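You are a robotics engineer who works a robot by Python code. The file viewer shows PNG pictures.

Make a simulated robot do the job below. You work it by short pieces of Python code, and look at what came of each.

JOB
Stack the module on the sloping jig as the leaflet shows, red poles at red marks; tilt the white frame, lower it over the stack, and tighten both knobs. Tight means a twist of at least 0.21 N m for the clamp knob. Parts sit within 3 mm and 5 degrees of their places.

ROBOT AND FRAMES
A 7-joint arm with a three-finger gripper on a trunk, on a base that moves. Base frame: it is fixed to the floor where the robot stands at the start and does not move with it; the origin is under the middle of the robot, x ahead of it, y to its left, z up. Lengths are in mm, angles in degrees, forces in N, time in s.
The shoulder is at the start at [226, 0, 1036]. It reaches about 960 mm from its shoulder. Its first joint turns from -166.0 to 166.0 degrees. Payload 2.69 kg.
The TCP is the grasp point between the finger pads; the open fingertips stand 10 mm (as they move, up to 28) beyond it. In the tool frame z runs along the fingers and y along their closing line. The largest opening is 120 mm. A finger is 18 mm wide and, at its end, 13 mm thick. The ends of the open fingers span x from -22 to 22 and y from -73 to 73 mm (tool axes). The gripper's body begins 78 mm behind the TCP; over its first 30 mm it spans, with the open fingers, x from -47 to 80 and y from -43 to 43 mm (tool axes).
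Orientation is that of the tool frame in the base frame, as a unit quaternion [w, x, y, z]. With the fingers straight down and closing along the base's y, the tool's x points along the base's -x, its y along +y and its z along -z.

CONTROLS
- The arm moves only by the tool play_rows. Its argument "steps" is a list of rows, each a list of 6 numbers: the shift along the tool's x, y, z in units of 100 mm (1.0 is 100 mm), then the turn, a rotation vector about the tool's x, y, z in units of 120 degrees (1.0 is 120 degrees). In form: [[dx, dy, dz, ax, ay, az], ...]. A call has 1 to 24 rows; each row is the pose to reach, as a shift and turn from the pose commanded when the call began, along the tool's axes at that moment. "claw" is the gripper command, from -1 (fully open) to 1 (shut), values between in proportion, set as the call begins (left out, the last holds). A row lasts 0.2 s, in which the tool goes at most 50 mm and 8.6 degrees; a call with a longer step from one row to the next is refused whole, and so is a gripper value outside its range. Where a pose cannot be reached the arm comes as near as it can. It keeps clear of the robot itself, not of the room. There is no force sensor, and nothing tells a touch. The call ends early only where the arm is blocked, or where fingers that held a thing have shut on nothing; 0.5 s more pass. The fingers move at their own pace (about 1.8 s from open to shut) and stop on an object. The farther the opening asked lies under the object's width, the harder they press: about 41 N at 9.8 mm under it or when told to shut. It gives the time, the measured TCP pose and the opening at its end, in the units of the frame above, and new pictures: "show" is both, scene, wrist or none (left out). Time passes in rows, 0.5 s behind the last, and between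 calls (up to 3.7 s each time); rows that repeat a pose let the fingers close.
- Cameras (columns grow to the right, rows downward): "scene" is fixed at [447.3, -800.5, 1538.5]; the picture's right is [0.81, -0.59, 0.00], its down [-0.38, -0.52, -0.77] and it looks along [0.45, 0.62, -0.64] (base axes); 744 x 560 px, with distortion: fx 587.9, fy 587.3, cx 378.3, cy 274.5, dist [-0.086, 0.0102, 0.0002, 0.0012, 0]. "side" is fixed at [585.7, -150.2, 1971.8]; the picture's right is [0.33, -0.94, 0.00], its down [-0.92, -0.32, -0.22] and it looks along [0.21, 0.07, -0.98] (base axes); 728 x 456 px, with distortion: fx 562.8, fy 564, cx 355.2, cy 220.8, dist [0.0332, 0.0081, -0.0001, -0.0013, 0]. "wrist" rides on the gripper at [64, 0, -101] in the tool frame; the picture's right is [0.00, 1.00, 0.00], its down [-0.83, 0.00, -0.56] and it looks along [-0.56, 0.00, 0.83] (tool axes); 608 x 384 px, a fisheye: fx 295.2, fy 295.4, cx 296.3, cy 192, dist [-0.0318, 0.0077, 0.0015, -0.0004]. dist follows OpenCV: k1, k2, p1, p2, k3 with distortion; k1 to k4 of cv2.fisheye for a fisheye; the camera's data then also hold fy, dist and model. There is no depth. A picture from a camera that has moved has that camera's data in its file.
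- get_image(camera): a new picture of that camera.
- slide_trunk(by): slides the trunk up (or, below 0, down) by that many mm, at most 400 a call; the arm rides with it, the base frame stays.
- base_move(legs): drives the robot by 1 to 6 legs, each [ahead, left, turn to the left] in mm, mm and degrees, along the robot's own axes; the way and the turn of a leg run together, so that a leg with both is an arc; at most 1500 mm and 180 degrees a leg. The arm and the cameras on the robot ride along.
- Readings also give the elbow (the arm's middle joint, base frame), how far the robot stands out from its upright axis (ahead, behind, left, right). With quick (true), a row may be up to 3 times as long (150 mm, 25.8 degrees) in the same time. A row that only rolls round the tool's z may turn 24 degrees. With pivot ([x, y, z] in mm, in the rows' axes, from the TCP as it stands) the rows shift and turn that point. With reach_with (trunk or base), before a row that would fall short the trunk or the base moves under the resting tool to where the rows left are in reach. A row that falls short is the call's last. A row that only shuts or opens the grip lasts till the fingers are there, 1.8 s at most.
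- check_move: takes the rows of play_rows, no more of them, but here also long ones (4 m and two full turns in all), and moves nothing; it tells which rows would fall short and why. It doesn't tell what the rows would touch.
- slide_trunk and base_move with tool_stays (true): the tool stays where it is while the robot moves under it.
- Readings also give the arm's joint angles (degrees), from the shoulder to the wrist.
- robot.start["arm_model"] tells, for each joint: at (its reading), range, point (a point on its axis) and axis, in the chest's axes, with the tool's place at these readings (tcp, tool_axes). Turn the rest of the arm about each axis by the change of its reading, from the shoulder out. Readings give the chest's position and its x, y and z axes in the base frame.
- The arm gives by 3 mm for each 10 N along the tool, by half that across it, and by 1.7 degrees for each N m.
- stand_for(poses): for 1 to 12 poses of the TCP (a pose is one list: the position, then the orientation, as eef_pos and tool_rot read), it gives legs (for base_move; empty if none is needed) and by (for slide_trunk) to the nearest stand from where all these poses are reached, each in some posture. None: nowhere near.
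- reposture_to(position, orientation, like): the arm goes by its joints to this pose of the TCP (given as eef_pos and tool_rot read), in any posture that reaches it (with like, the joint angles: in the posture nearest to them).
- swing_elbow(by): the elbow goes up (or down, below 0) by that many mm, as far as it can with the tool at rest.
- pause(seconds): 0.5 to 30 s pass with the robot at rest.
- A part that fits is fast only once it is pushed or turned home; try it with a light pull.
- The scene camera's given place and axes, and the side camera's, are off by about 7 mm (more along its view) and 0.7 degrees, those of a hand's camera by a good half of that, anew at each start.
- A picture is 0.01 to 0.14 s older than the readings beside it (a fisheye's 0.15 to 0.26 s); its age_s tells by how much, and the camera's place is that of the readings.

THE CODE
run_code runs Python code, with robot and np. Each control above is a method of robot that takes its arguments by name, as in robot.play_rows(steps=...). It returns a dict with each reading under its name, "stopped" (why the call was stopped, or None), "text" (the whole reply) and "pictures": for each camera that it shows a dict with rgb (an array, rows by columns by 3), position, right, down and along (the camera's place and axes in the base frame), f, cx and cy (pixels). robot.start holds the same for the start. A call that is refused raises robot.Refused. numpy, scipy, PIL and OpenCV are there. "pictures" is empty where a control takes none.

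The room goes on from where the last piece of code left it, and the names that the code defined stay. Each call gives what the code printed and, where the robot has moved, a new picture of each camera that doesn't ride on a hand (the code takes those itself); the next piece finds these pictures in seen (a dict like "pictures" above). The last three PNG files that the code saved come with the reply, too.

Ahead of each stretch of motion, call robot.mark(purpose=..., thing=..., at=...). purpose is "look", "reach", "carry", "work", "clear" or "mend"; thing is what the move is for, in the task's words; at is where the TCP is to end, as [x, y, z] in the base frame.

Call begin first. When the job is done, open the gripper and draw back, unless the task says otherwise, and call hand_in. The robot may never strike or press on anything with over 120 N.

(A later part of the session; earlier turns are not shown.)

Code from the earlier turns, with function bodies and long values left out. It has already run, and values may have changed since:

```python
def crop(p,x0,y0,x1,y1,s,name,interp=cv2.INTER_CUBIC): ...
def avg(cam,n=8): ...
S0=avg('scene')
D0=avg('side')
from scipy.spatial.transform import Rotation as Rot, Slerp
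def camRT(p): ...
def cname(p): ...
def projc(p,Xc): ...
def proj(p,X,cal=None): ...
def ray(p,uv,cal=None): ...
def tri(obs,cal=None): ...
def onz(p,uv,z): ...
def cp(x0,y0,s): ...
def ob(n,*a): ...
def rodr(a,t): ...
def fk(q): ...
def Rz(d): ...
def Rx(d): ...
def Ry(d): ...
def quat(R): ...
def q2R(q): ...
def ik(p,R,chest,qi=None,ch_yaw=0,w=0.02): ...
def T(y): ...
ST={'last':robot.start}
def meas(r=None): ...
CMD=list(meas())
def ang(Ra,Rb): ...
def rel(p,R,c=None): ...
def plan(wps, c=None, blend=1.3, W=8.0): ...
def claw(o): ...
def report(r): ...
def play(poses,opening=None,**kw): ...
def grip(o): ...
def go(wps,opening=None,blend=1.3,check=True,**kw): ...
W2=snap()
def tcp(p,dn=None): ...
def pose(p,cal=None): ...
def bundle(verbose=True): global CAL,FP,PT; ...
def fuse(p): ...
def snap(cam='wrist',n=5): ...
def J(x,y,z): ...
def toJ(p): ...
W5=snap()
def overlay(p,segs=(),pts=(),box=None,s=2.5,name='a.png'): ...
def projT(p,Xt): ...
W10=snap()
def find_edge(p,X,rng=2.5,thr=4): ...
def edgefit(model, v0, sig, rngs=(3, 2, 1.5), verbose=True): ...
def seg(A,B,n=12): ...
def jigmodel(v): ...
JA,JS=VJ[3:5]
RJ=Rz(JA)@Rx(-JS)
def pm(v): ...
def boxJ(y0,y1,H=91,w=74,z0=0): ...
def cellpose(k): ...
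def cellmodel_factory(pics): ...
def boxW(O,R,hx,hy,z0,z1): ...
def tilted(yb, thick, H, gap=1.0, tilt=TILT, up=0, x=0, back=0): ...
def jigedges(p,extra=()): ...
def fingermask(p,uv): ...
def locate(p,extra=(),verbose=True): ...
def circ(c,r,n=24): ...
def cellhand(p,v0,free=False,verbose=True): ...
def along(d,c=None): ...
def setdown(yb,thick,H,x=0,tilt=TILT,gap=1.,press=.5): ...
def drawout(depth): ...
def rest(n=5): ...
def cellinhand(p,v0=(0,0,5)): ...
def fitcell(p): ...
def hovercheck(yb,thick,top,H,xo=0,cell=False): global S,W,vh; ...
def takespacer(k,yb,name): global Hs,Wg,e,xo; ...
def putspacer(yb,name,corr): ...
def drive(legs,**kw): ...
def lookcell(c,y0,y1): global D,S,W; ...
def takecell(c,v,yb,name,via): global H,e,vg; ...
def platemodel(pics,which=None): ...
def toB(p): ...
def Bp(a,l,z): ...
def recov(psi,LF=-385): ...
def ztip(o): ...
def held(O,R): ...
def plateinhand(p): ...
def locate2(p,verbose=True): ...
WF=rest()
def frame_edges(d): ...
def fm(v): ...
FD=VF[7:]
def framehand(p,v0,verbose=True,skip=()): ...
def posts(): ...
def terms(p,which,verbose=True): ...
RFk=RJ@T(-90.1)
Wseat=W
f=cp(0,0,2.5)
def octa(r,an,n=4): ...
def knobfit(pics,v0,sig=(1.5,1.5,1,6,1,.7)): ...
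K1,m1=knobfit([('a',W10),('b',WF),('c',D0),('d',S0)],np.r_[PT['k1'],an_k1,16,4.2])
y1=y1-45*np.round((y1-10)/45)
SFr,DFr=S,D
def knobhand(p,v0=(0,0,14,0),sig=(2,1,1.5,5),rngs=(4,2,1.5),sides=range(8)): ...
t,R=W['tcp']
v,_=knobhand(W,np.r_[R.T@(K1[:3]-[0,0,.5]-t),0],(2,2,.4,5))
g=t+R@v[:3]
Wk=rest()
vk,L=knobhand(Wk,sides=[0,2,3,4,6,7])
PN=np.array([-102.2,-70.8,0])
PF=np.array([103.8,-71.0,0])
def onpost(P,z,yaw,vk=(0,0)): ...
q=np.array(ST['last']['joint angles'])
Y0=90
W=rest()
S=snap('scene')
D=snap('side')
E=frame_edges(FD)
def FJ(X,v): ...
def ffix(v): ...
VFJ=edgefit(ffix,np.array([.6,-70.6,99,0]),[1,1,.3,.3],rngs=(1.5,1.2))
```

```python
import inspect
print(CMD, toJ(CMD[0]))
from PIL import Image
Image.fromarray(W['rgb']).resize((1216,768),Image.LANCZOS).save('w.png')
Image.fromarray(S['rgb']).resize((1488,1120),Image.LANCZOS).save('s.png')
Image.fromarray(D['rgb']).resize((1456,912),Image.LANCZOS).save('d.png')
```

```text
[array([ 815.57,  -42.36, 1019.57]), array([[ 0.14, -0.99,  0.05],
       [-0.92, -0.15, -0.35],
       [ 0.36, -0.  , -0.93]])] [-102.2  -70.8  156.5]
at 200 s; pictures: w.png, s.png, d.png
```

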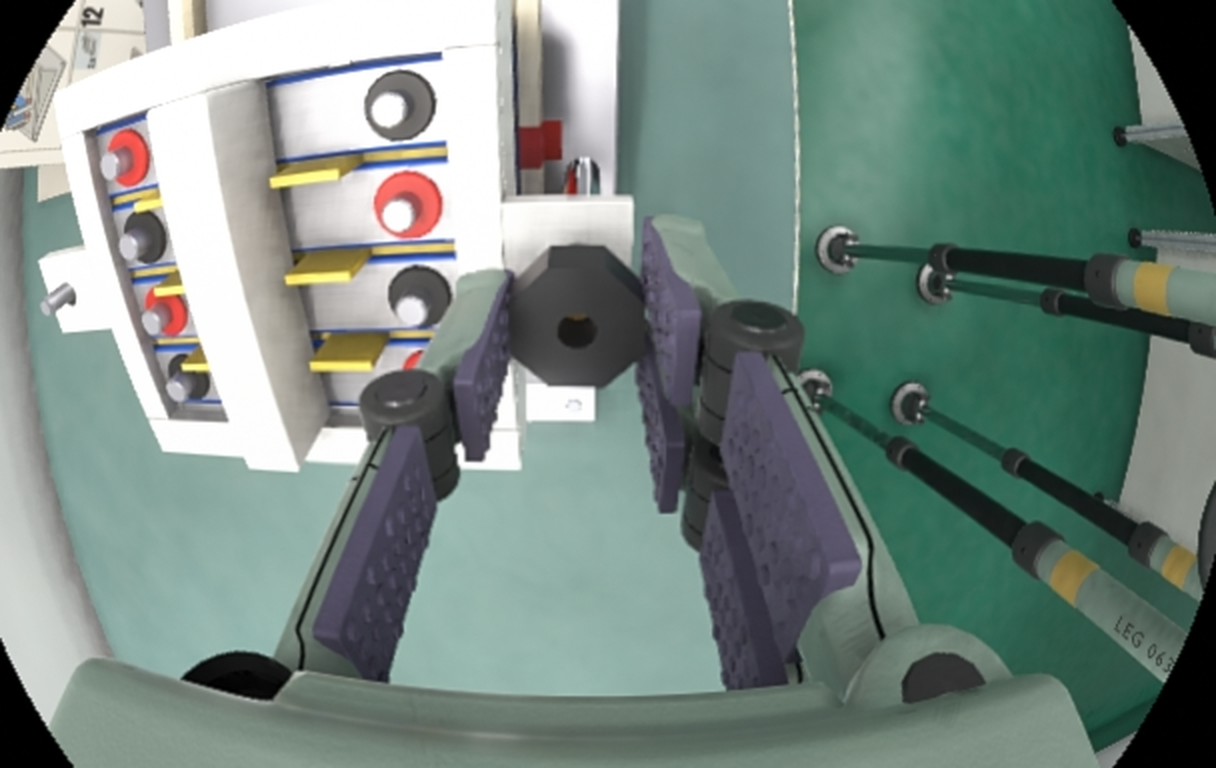

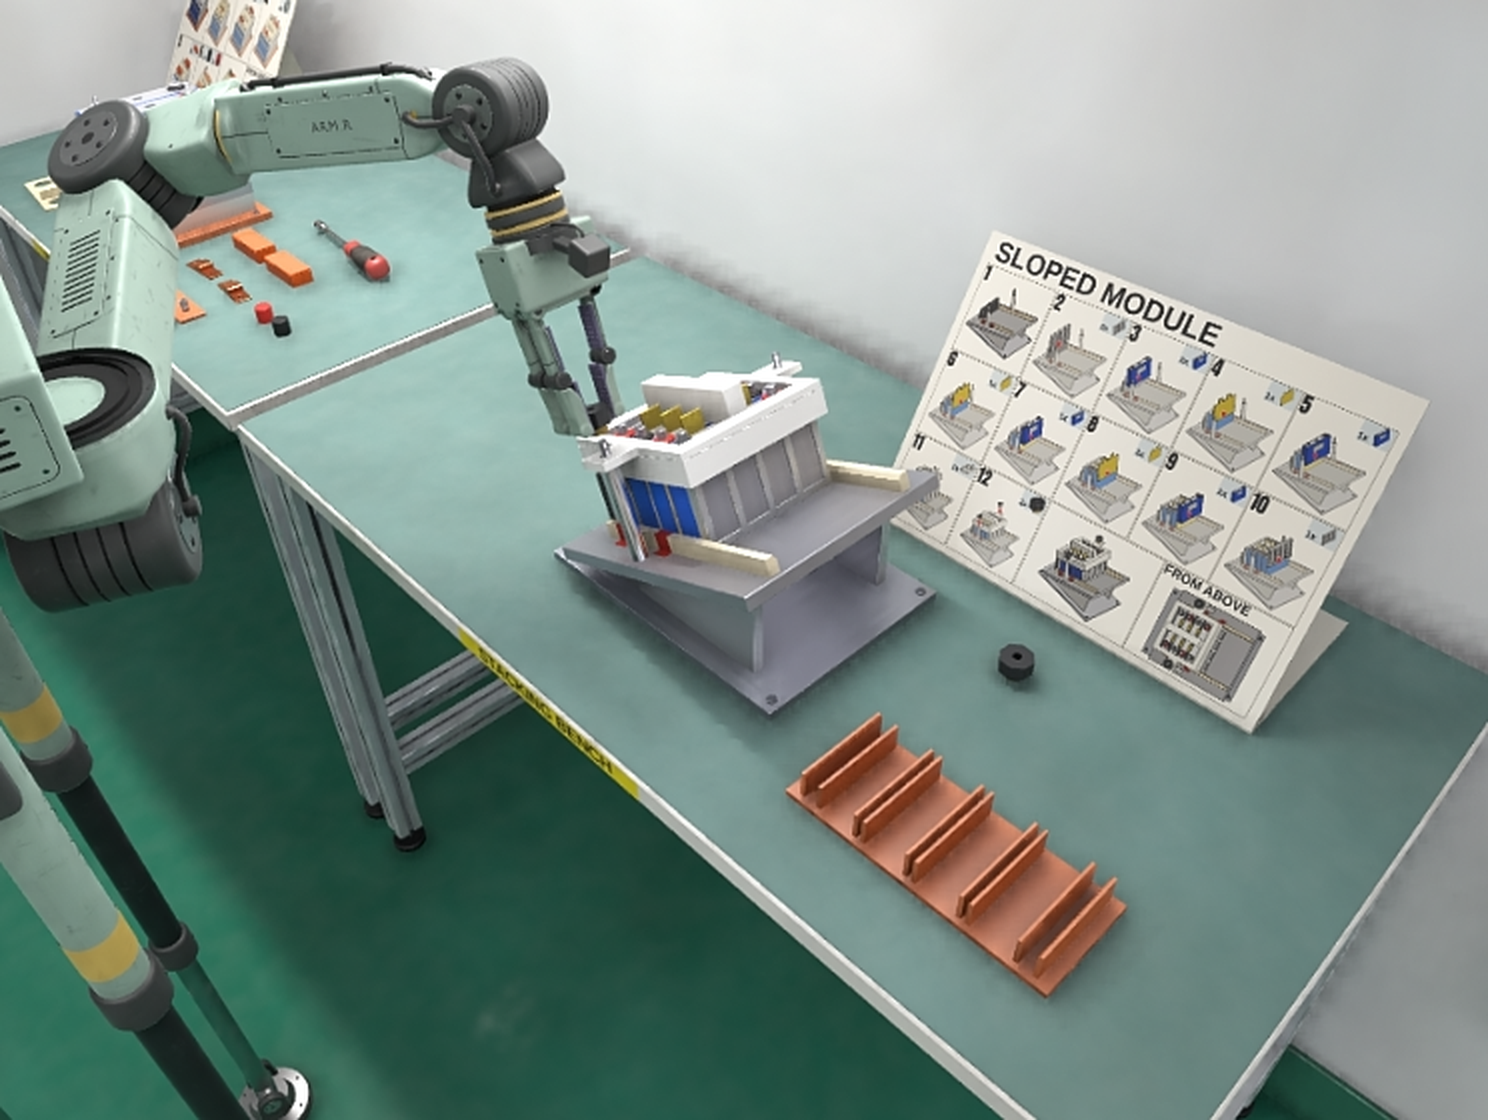

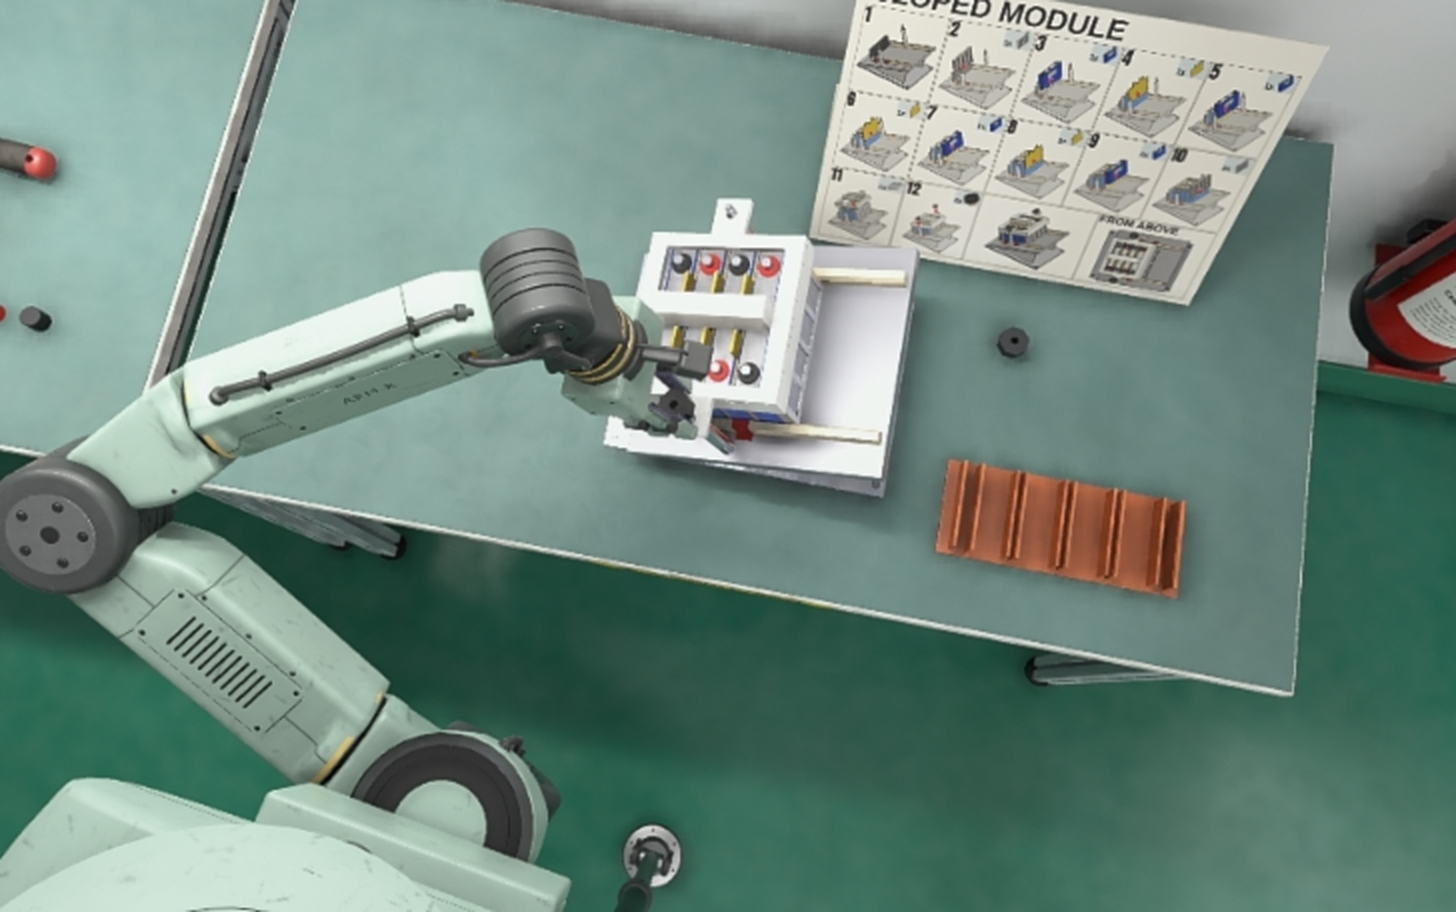

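```python
def jerr(r=None):
    t,R=meas(r)
    e=RJ.T@(t-CMD[0]); a=np.degrees(Rot.from_matrix(CMD[1].T@R).as_rotvec())
    print('  jig pos',toJ(t).round(2),'err',e.round(2),'rot',a.round(2))
    return e,a
p,R=onpost(PN,145.0,90)
robot.mark(purpose='carry',thing='clamp knob',at=list(map(float,p)))
r=go([(p,R,4)])
jerr(r)
W=snap();S=snap('scene')
t,Rm=tcp(W);print(toJ(t))
v,L=knobhand(W,vk,sides=[0,2,3,4,6,7]);print(v)
crop(W,220,90,360,230,6,'w.png');crop(S,270,180,340,250,12,'s.png')
```

```text
t 201.1 stop None pos [ 814.6  -43.5 1014.1] err [-1.6   2.91  5.28] rot err [0.22 0.15 0.26] open 29.5 q [-73.9, 108.5, 67.3, 121.4, -127.3, -79.7, -151.9] elb [566.3, 306.9, 1163.8] chest [341.3, -8.9, 1036.4]
  jig pos [-103.34  -69.76  151.04] err [-1.14  1.04  6.04] rot [0.22 0.15 0.26]
[-103.08  -70.4   150.41]
fit [-0.02 -0.05 14.72 -0.73] sd [0.19 0.06 0.34 1.18]
[-0.02 -0.05 14.72 -0.73]
at 201 s; pictures: scene, side, w.png, s.png
```

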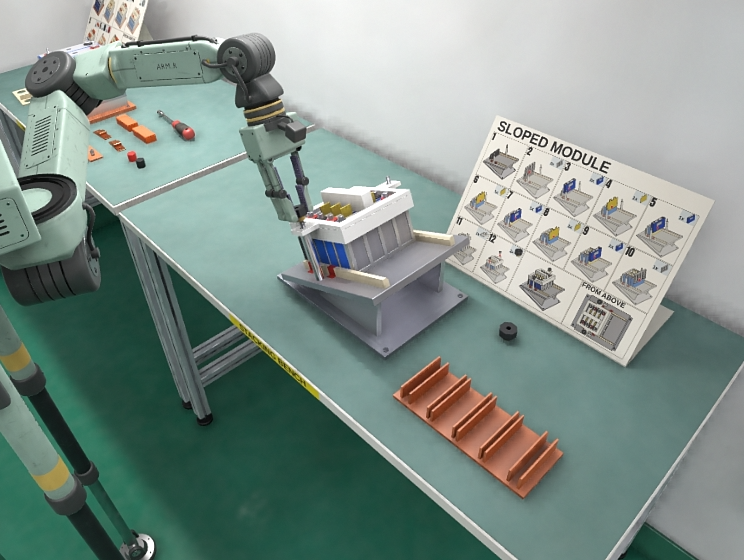

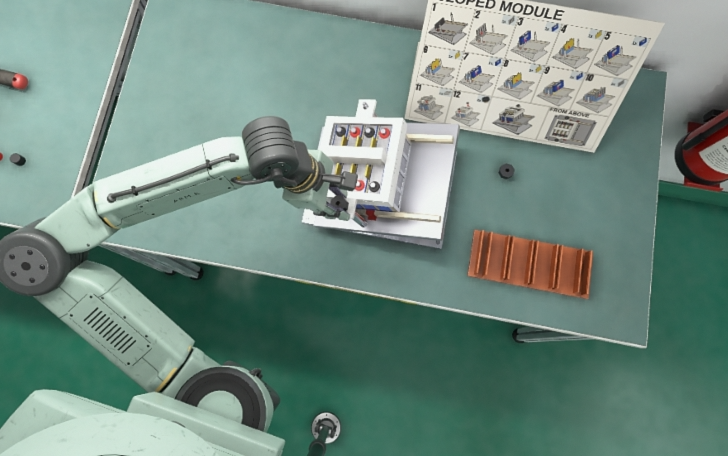

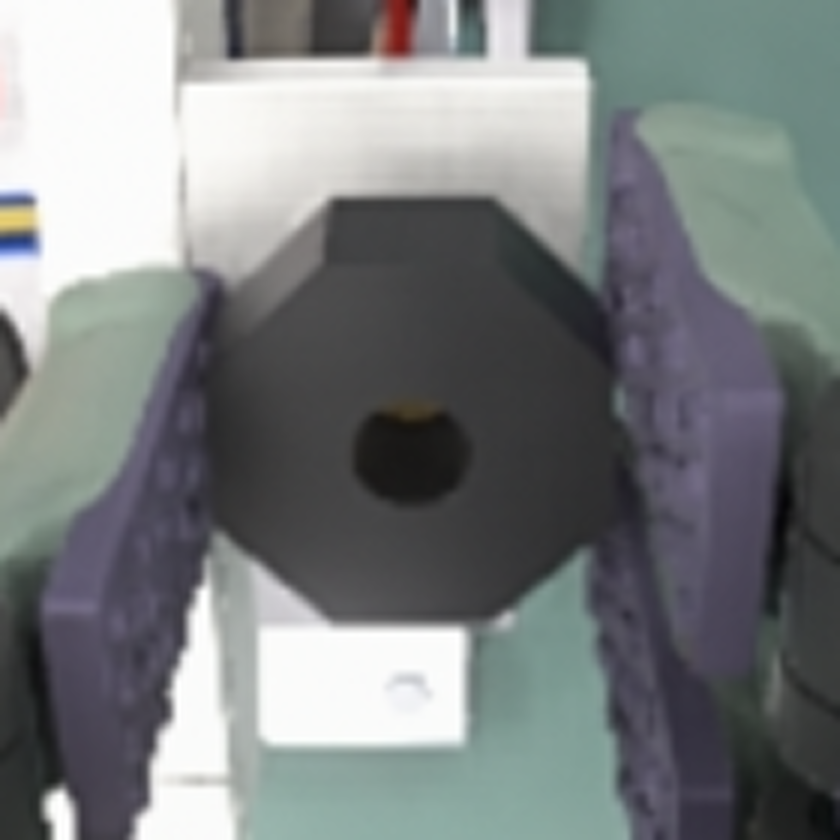

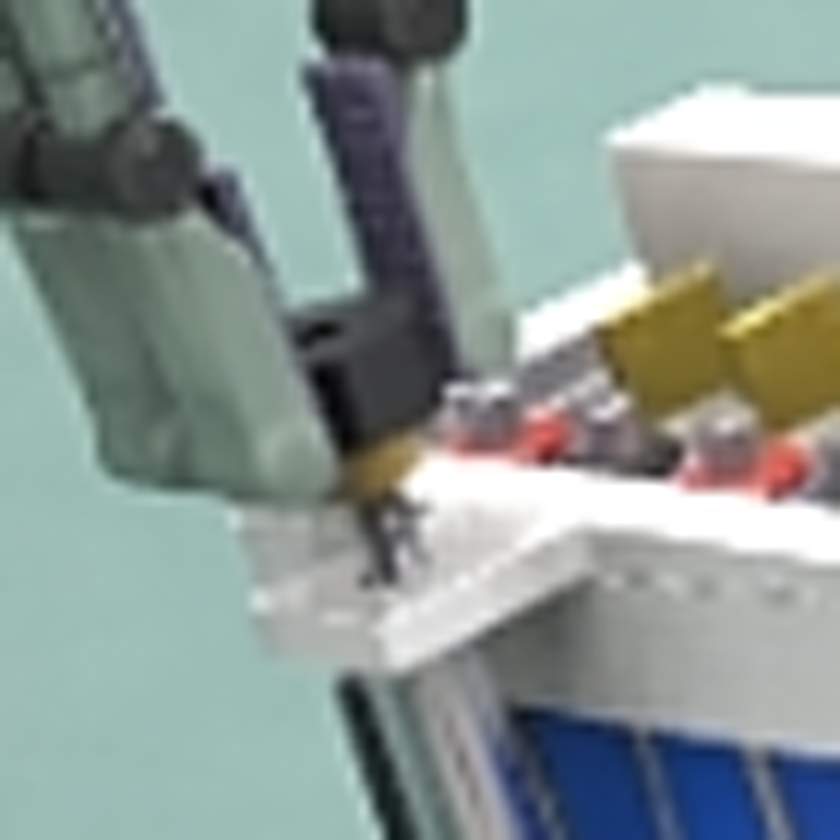

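```python
print(FD, PN, PF)
S=snap('scene',n=12);D=snap('side',n=12)
t,Rm=tcp(W)
def knobsegs(t,R,v):
    o=[t+(v[:3]+X)@R.T for X in octa(16,22.5+v[3])]
    o+=[t+(v[:3]+[0,0,16]+X)@R.T for X in octa(16,22.5+v[3])]
    o+=[t+(v[:3]+circ((0,0,22),8,24))@R.T, t+(v[:3]+circ((0,0,0),4.2,24))@R.T]
    return o
def studsegs(P):
    return [np.array([J(*x) for x in circ((P[0],P[1],z),4,24)]) for z in (99,110)]
overlay(S,knobsegs(t,Rm,v)+studsegs(PN),[],(280,195,325,240),20,'s.png')
crop(S,280,195,325,240,20,'s2.png')
overlay(D,knobsegs(t,Rm,v)+studsegs(PN),[],(318,180,368,230),18,'d.png')
```

```text
[ 79.35  81.91  60.68  66.04  10.96  61.11  25.57  17.21 118.15 102.88   4.72] [-102.2  -70.8    0. ] [103.8 -71.    0. ]
at 201 s; pictures: s.png, s2.png, d.png
```

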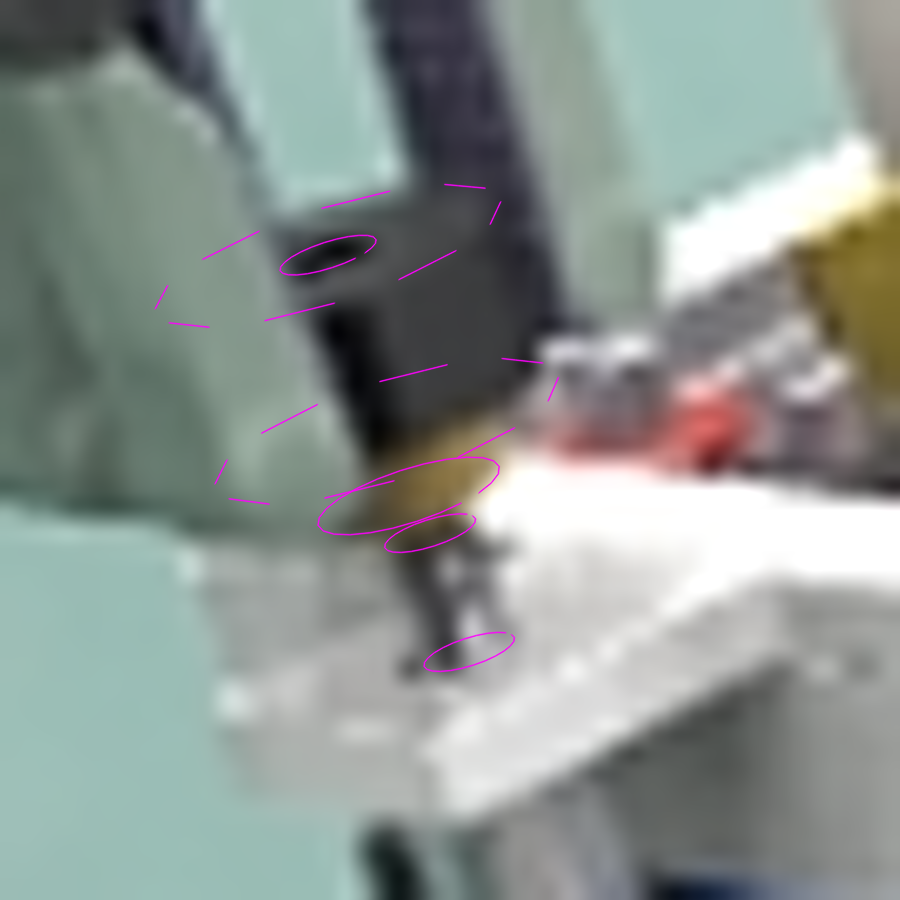

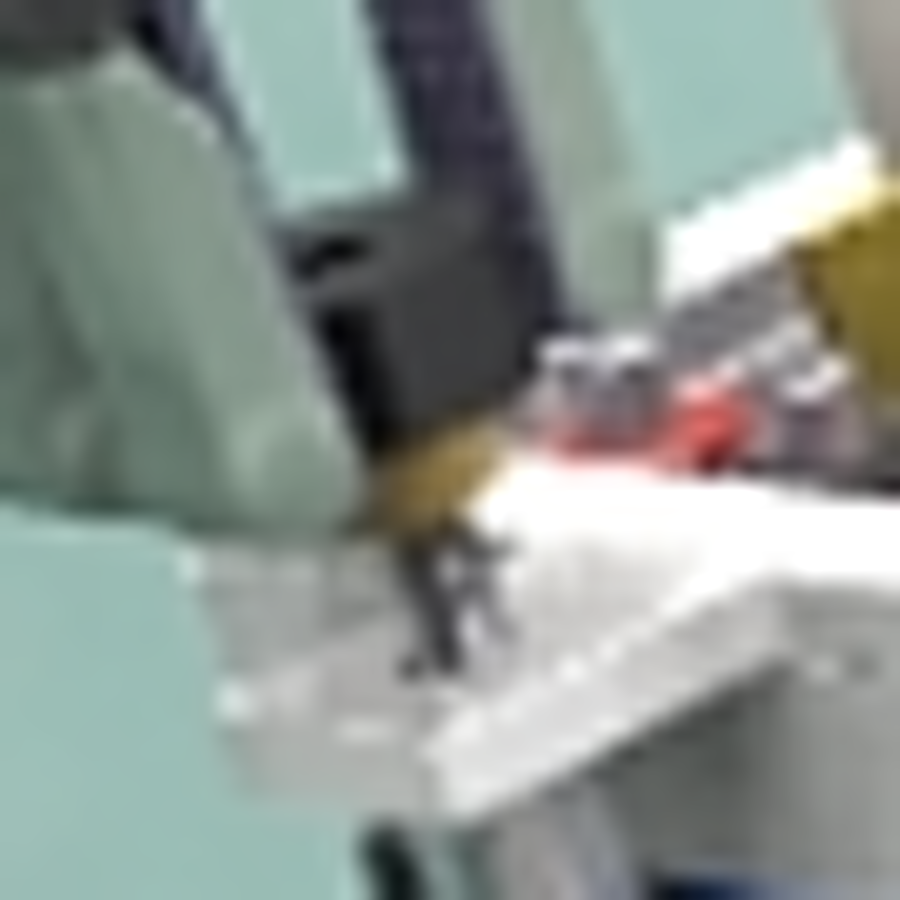

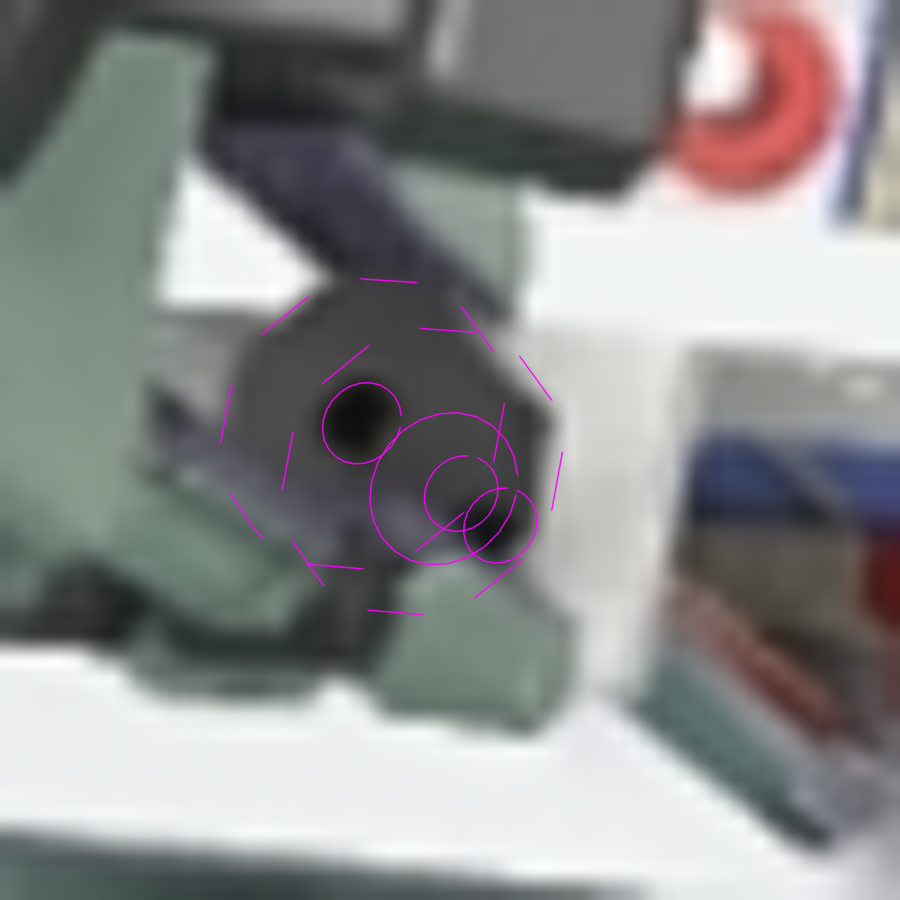

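```python
W=snap(n=12)
print(toJ(tcp(W)[0]))
def studsegs(P,zs=(99,108,112.6)):
    return [np.array([J(*x) for x in circ((P[0],P[1],z),4,24)]) for z in zs]
crop(W,10,125,60,175,14,'a.png');overlay(W,studsegs(PF),[],(10,125,60,175),14,'b.png')
crop(S,372,165,404,197,22,'c.png');overlay(S,studsegs(PF),[],(372,165,404,197),22,'d.png')
im=Image.new('RGB',(1410,1410))
for i,n in enumerate('abcd'): im.paste(Image.open(n+'.png'),((i%2)*705,(i//2)*705))
im.save('e.png')
E=frame_edges(FD)
overlay(W,[FJ(X,VFJ) for X in E.values()]+[np.array([J(*x) for x in circ((s*52,-25.5-30*k,93.5),10.7,32)]) for s in(1,-1) for k in range(4)],[],(0,0,360,260),4,'w.png')
im.save('e.png')
```

```text
[-103.08  -70.4   150.41]
at 201 s; pictures: d.png, w.png, e.png
```

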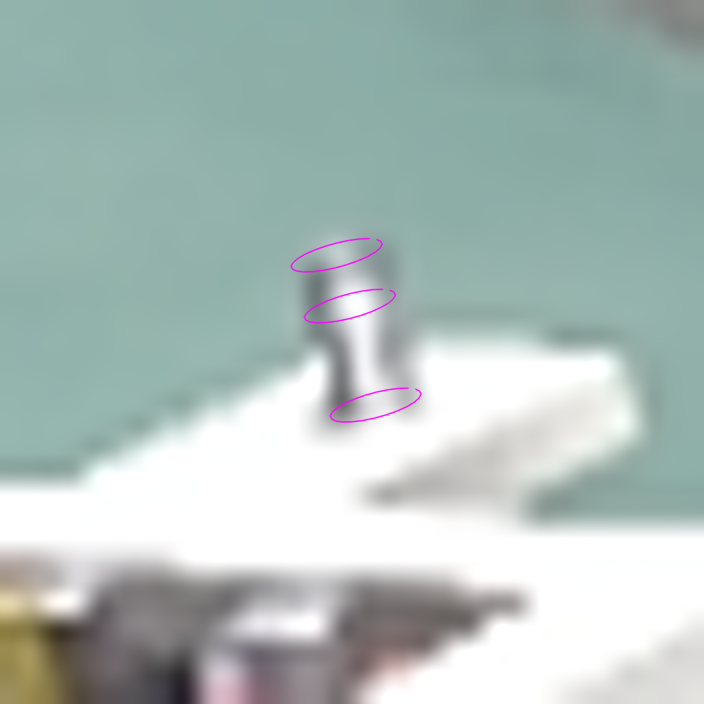

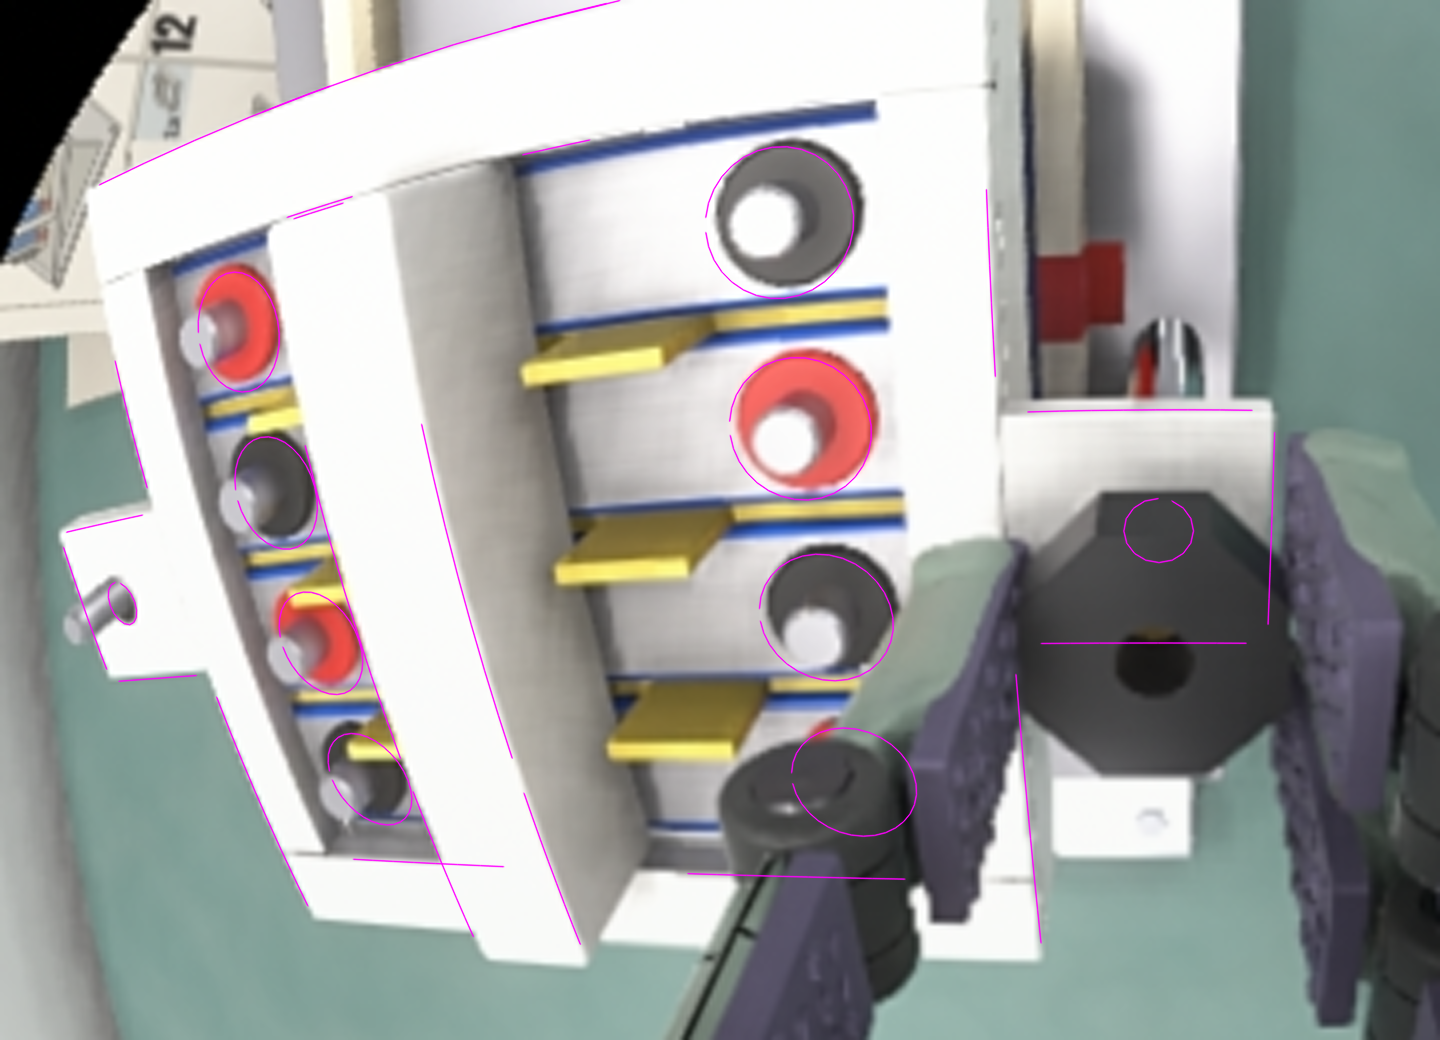

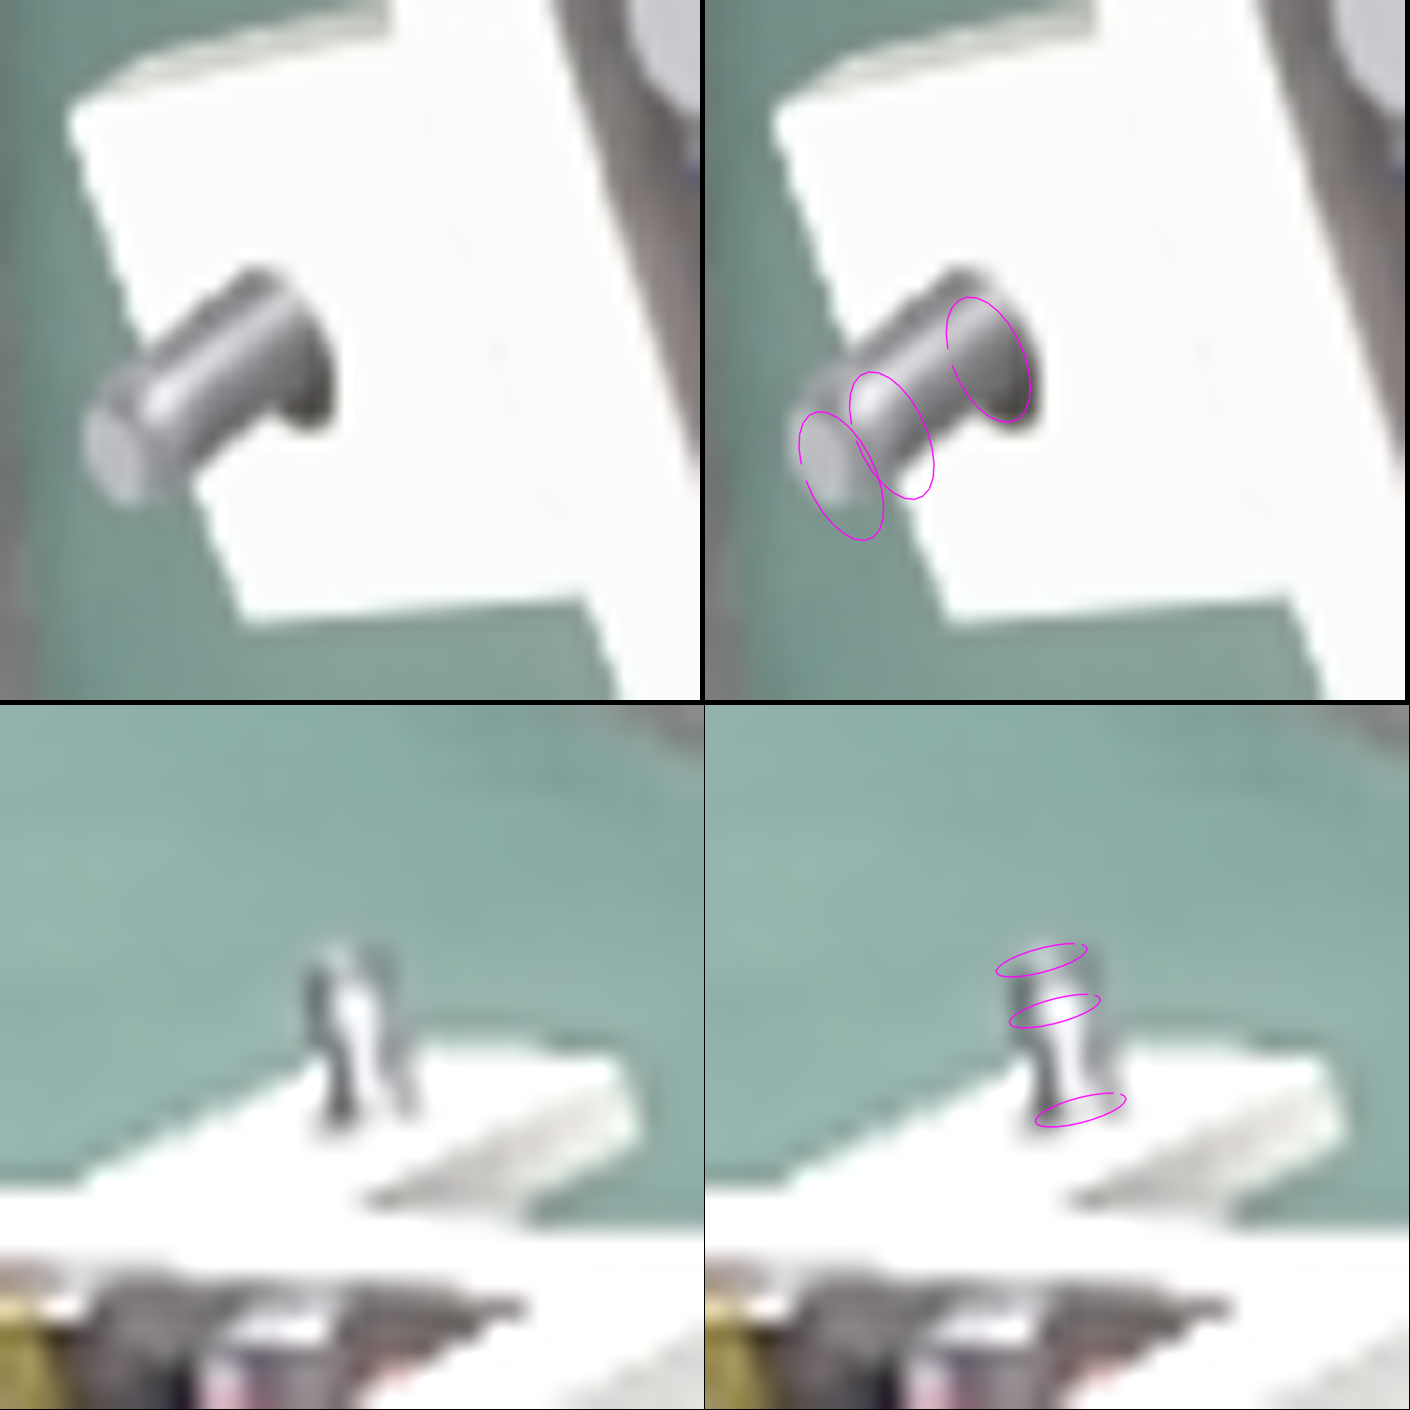

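```python
PNc=PN+np.array([0.4,-1.0,0])
ys=np.linspace(90,90-315,15)[1:]
ps=[onpost(PNc,146.0,y) for y in ys]
c=robot.check_move(steps=[rel(p,R) for p,R in ps]);print(c['text'])
def relroll(P,z,dyaw):
    # rows from CMD, with an unwrapped roll
    p=J(P[0],P[1],z);return [*map(float,CMD[1].T@(p-CMD[0])/100),0.,0.,float(-dyaw/120)]
print(rel(*ps[2]),relroll(PNc,146,ys[2]-90))
c=robot.check_move(steps=[relroll(PNc,146,y-90) for y in ys]);print(c['text'])
if c['text'].startswith('every row'):
    robot.mark(purpose='work',thing='clamp knob',at=list(map(float,ps[-1][0])))
    r=play(ps)
    jerr(r)
    W=snap();S=snap('scene');print(toJ(tcp(W)[0]))
    v,L=knobhand(W,vk,sides=[0,2,3,4,6,7])
    crop(W,220,90,360,230,6,'w.png');crop(S,270,180,340,250,12,'s.png')
```

```text
would fall short: row 9, 10, 11, 12, 13, 14 (row 9: the arm would meet the robot's body; short by 0.0 mm and 132.0 degrees; another posture of the arm reaches the last pose; with reach_with the robot looks for a place from which the rows are in reach)
[0.009999999999999992, -0.004000000000000441, -0.009999999999999967, -2.0728415321678472e-17, 4.950761170756916e-18, 0.5625] [0.009999999999999992, -0.004000000000000441, -0.009999999999999967, 0.0, 0.0, 0.5625]
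every row is in reach
t 204.4 stop None pos [ 816.5  -46.8 1010.1] err [-0.18  0.12 -0.01] rot err [0.21 0.14 0.24] open 29.5 q [-60.7, 85.2, 54.0, 121.6, -112.1, -102.7, 149.8] elb [641.5, 292.5, 1027.8] chest [341.4, -9.9, 1036.0]
  jig pos [-101.96  -71.65  146.04] err [-0.16  0.15  0.04] rot [0.21 0.14 0.24]
[-101.54  -72.35  145.77]
fit [-0.06 -0.07 14.84 -0.03] sd [0.17 0.06 0.32 1.09]
at 204 s; pictures: scene, side, w.png, s.png
```

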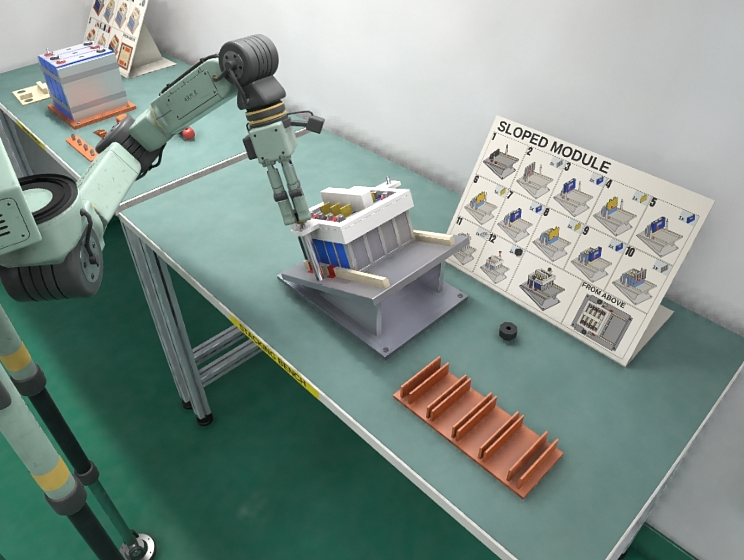

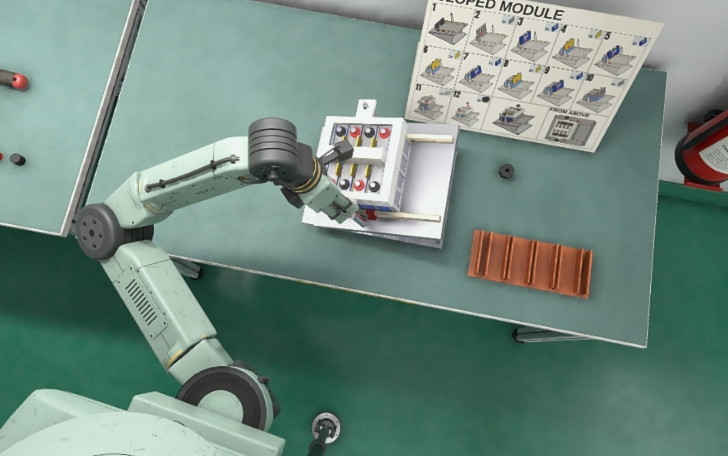

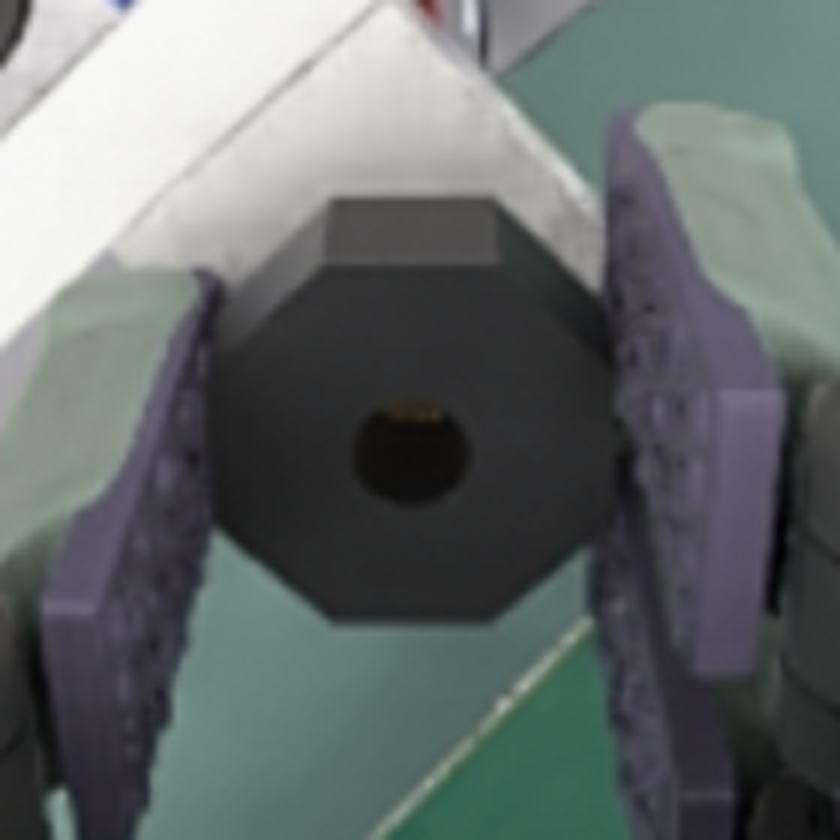

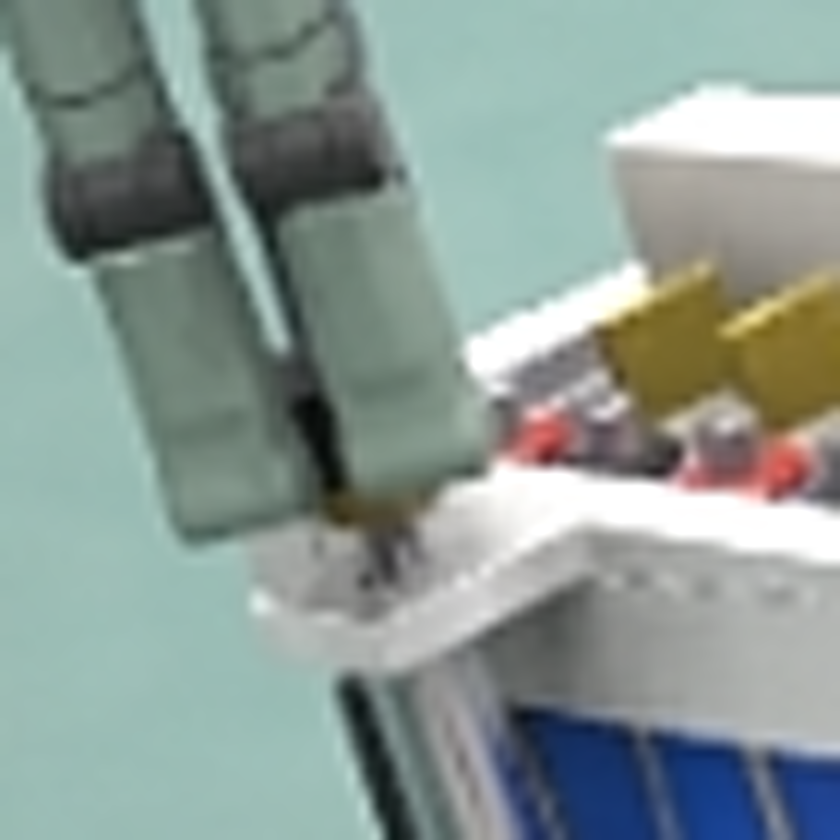

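```python
Y=90-315
p,R=onpost(PNc,140.5,Y)
robot.mark(purpose='work',thing='clamp knob',at=list(map(float,p)))
r=go([(p,R,3)])
jerr(r)
W=snap();S=snap('scene');print(toJ(tcp(W)[0]))
v,L=knobhand(W,vk,sides=[0,2,3,4,6,7])
crop(W,220,90,360,230,6,'w.png');crop(S,270,180,340,250,12,'s.png')
```

```text
t 205.5 stop None pos [ 816.6  -46.6 1005.8] err [-0.38  2.26  0.82] rot err [-0.34  0.24 -0.04] open 29.5 q [-60.6, 84.6, 54.5, 121.8, -111.8, -102.4, 149.6] elb [642.0, 286.3, 1021.5] chest [341.4, -10.1, 1036.0]
  jig pos [-101.83  -69.95  142.09] err [-0.03  1.85  1.59] rot [-0.34  0.24 -0.04]
[-102.16  -71.26  141.4 ]
fit [-0.08 -0.09 14.84  0.05] sd [0.18 0.06 0.32 1.14]
at 206 s; pictures: scene, side, w.png, s.png
```

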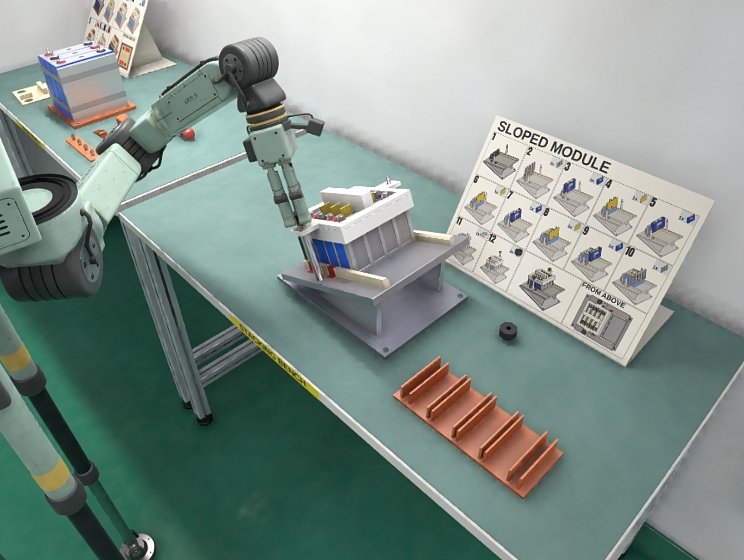

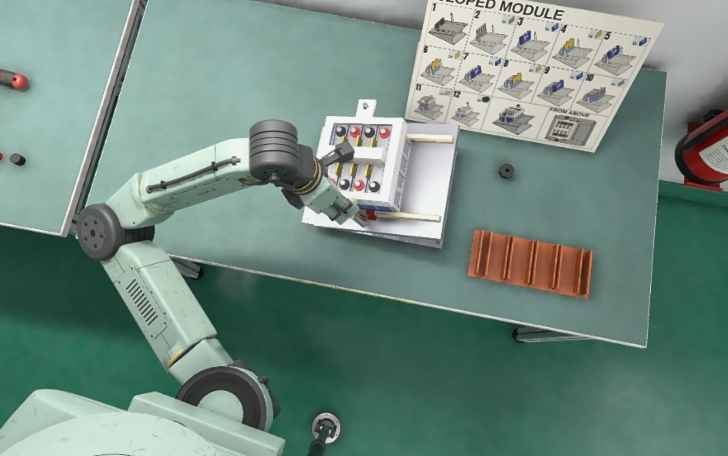

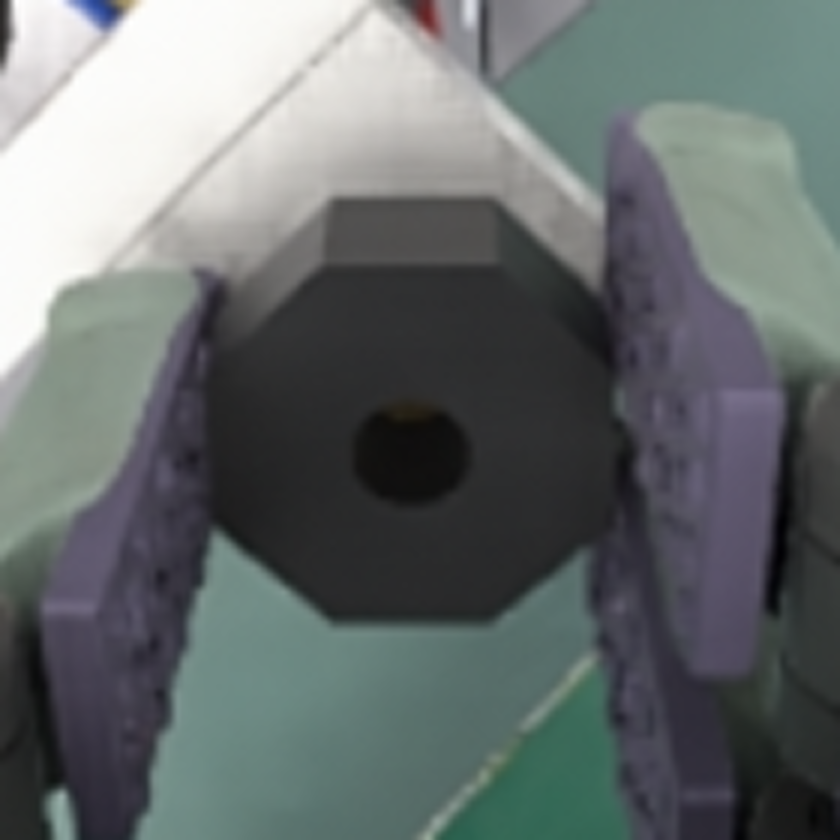

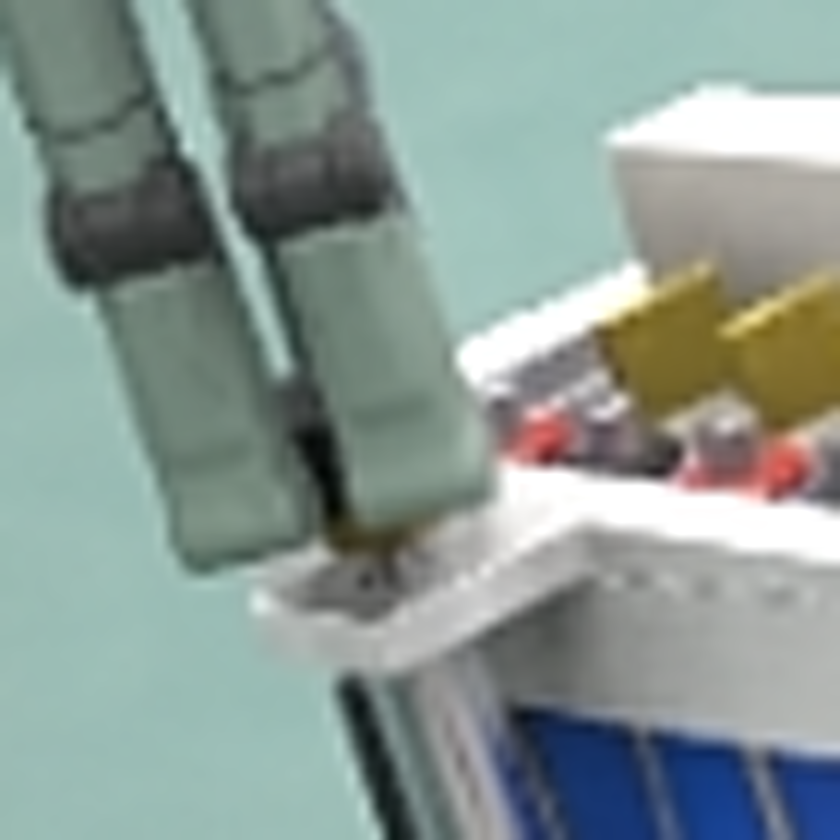

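```python
p,R=onpost(PNc,136.0,Y)
robot.mark(purpose='work',thing='clamp knob',at=list(map(float,p)))
r=go([(p,R,3)])
jerr(r)
W=snap();S=snap('scene');print(toJ(tcp(W)[0]))
v,L=knobhand(W,vk,sides=[0,2,3,4,6,7])
crop(W,220,90,360,230,6,'w.png');crop(S,270,180,340,250,12,'s.png')
```

```text
t 206.3 stop None pos [ 816.5  -46.7 1005.8] err [-0.73  3.75  5.03] rot err [-0.2   0.32 -0.01] open 29.5 q [-60.8, 85.2, 54.9, 121.7, -112.0, -101.8, 149.7] elb [640.5, 290.9, 1026.5] chest [340.2, -10.9, 1035.5]
  jig pos [-101.95  -70.03  142.06] err [-0.15  1.77  6.06] rot [-0.2   0.32 -0.01]
[-101.81  -70.88  141.45]
fit [-0.2  -0.14 15.22  0.13] sd [0.18 0.06 0.32 1.08]
at 206 s; pictures: scene, side, w.png, s.png
```

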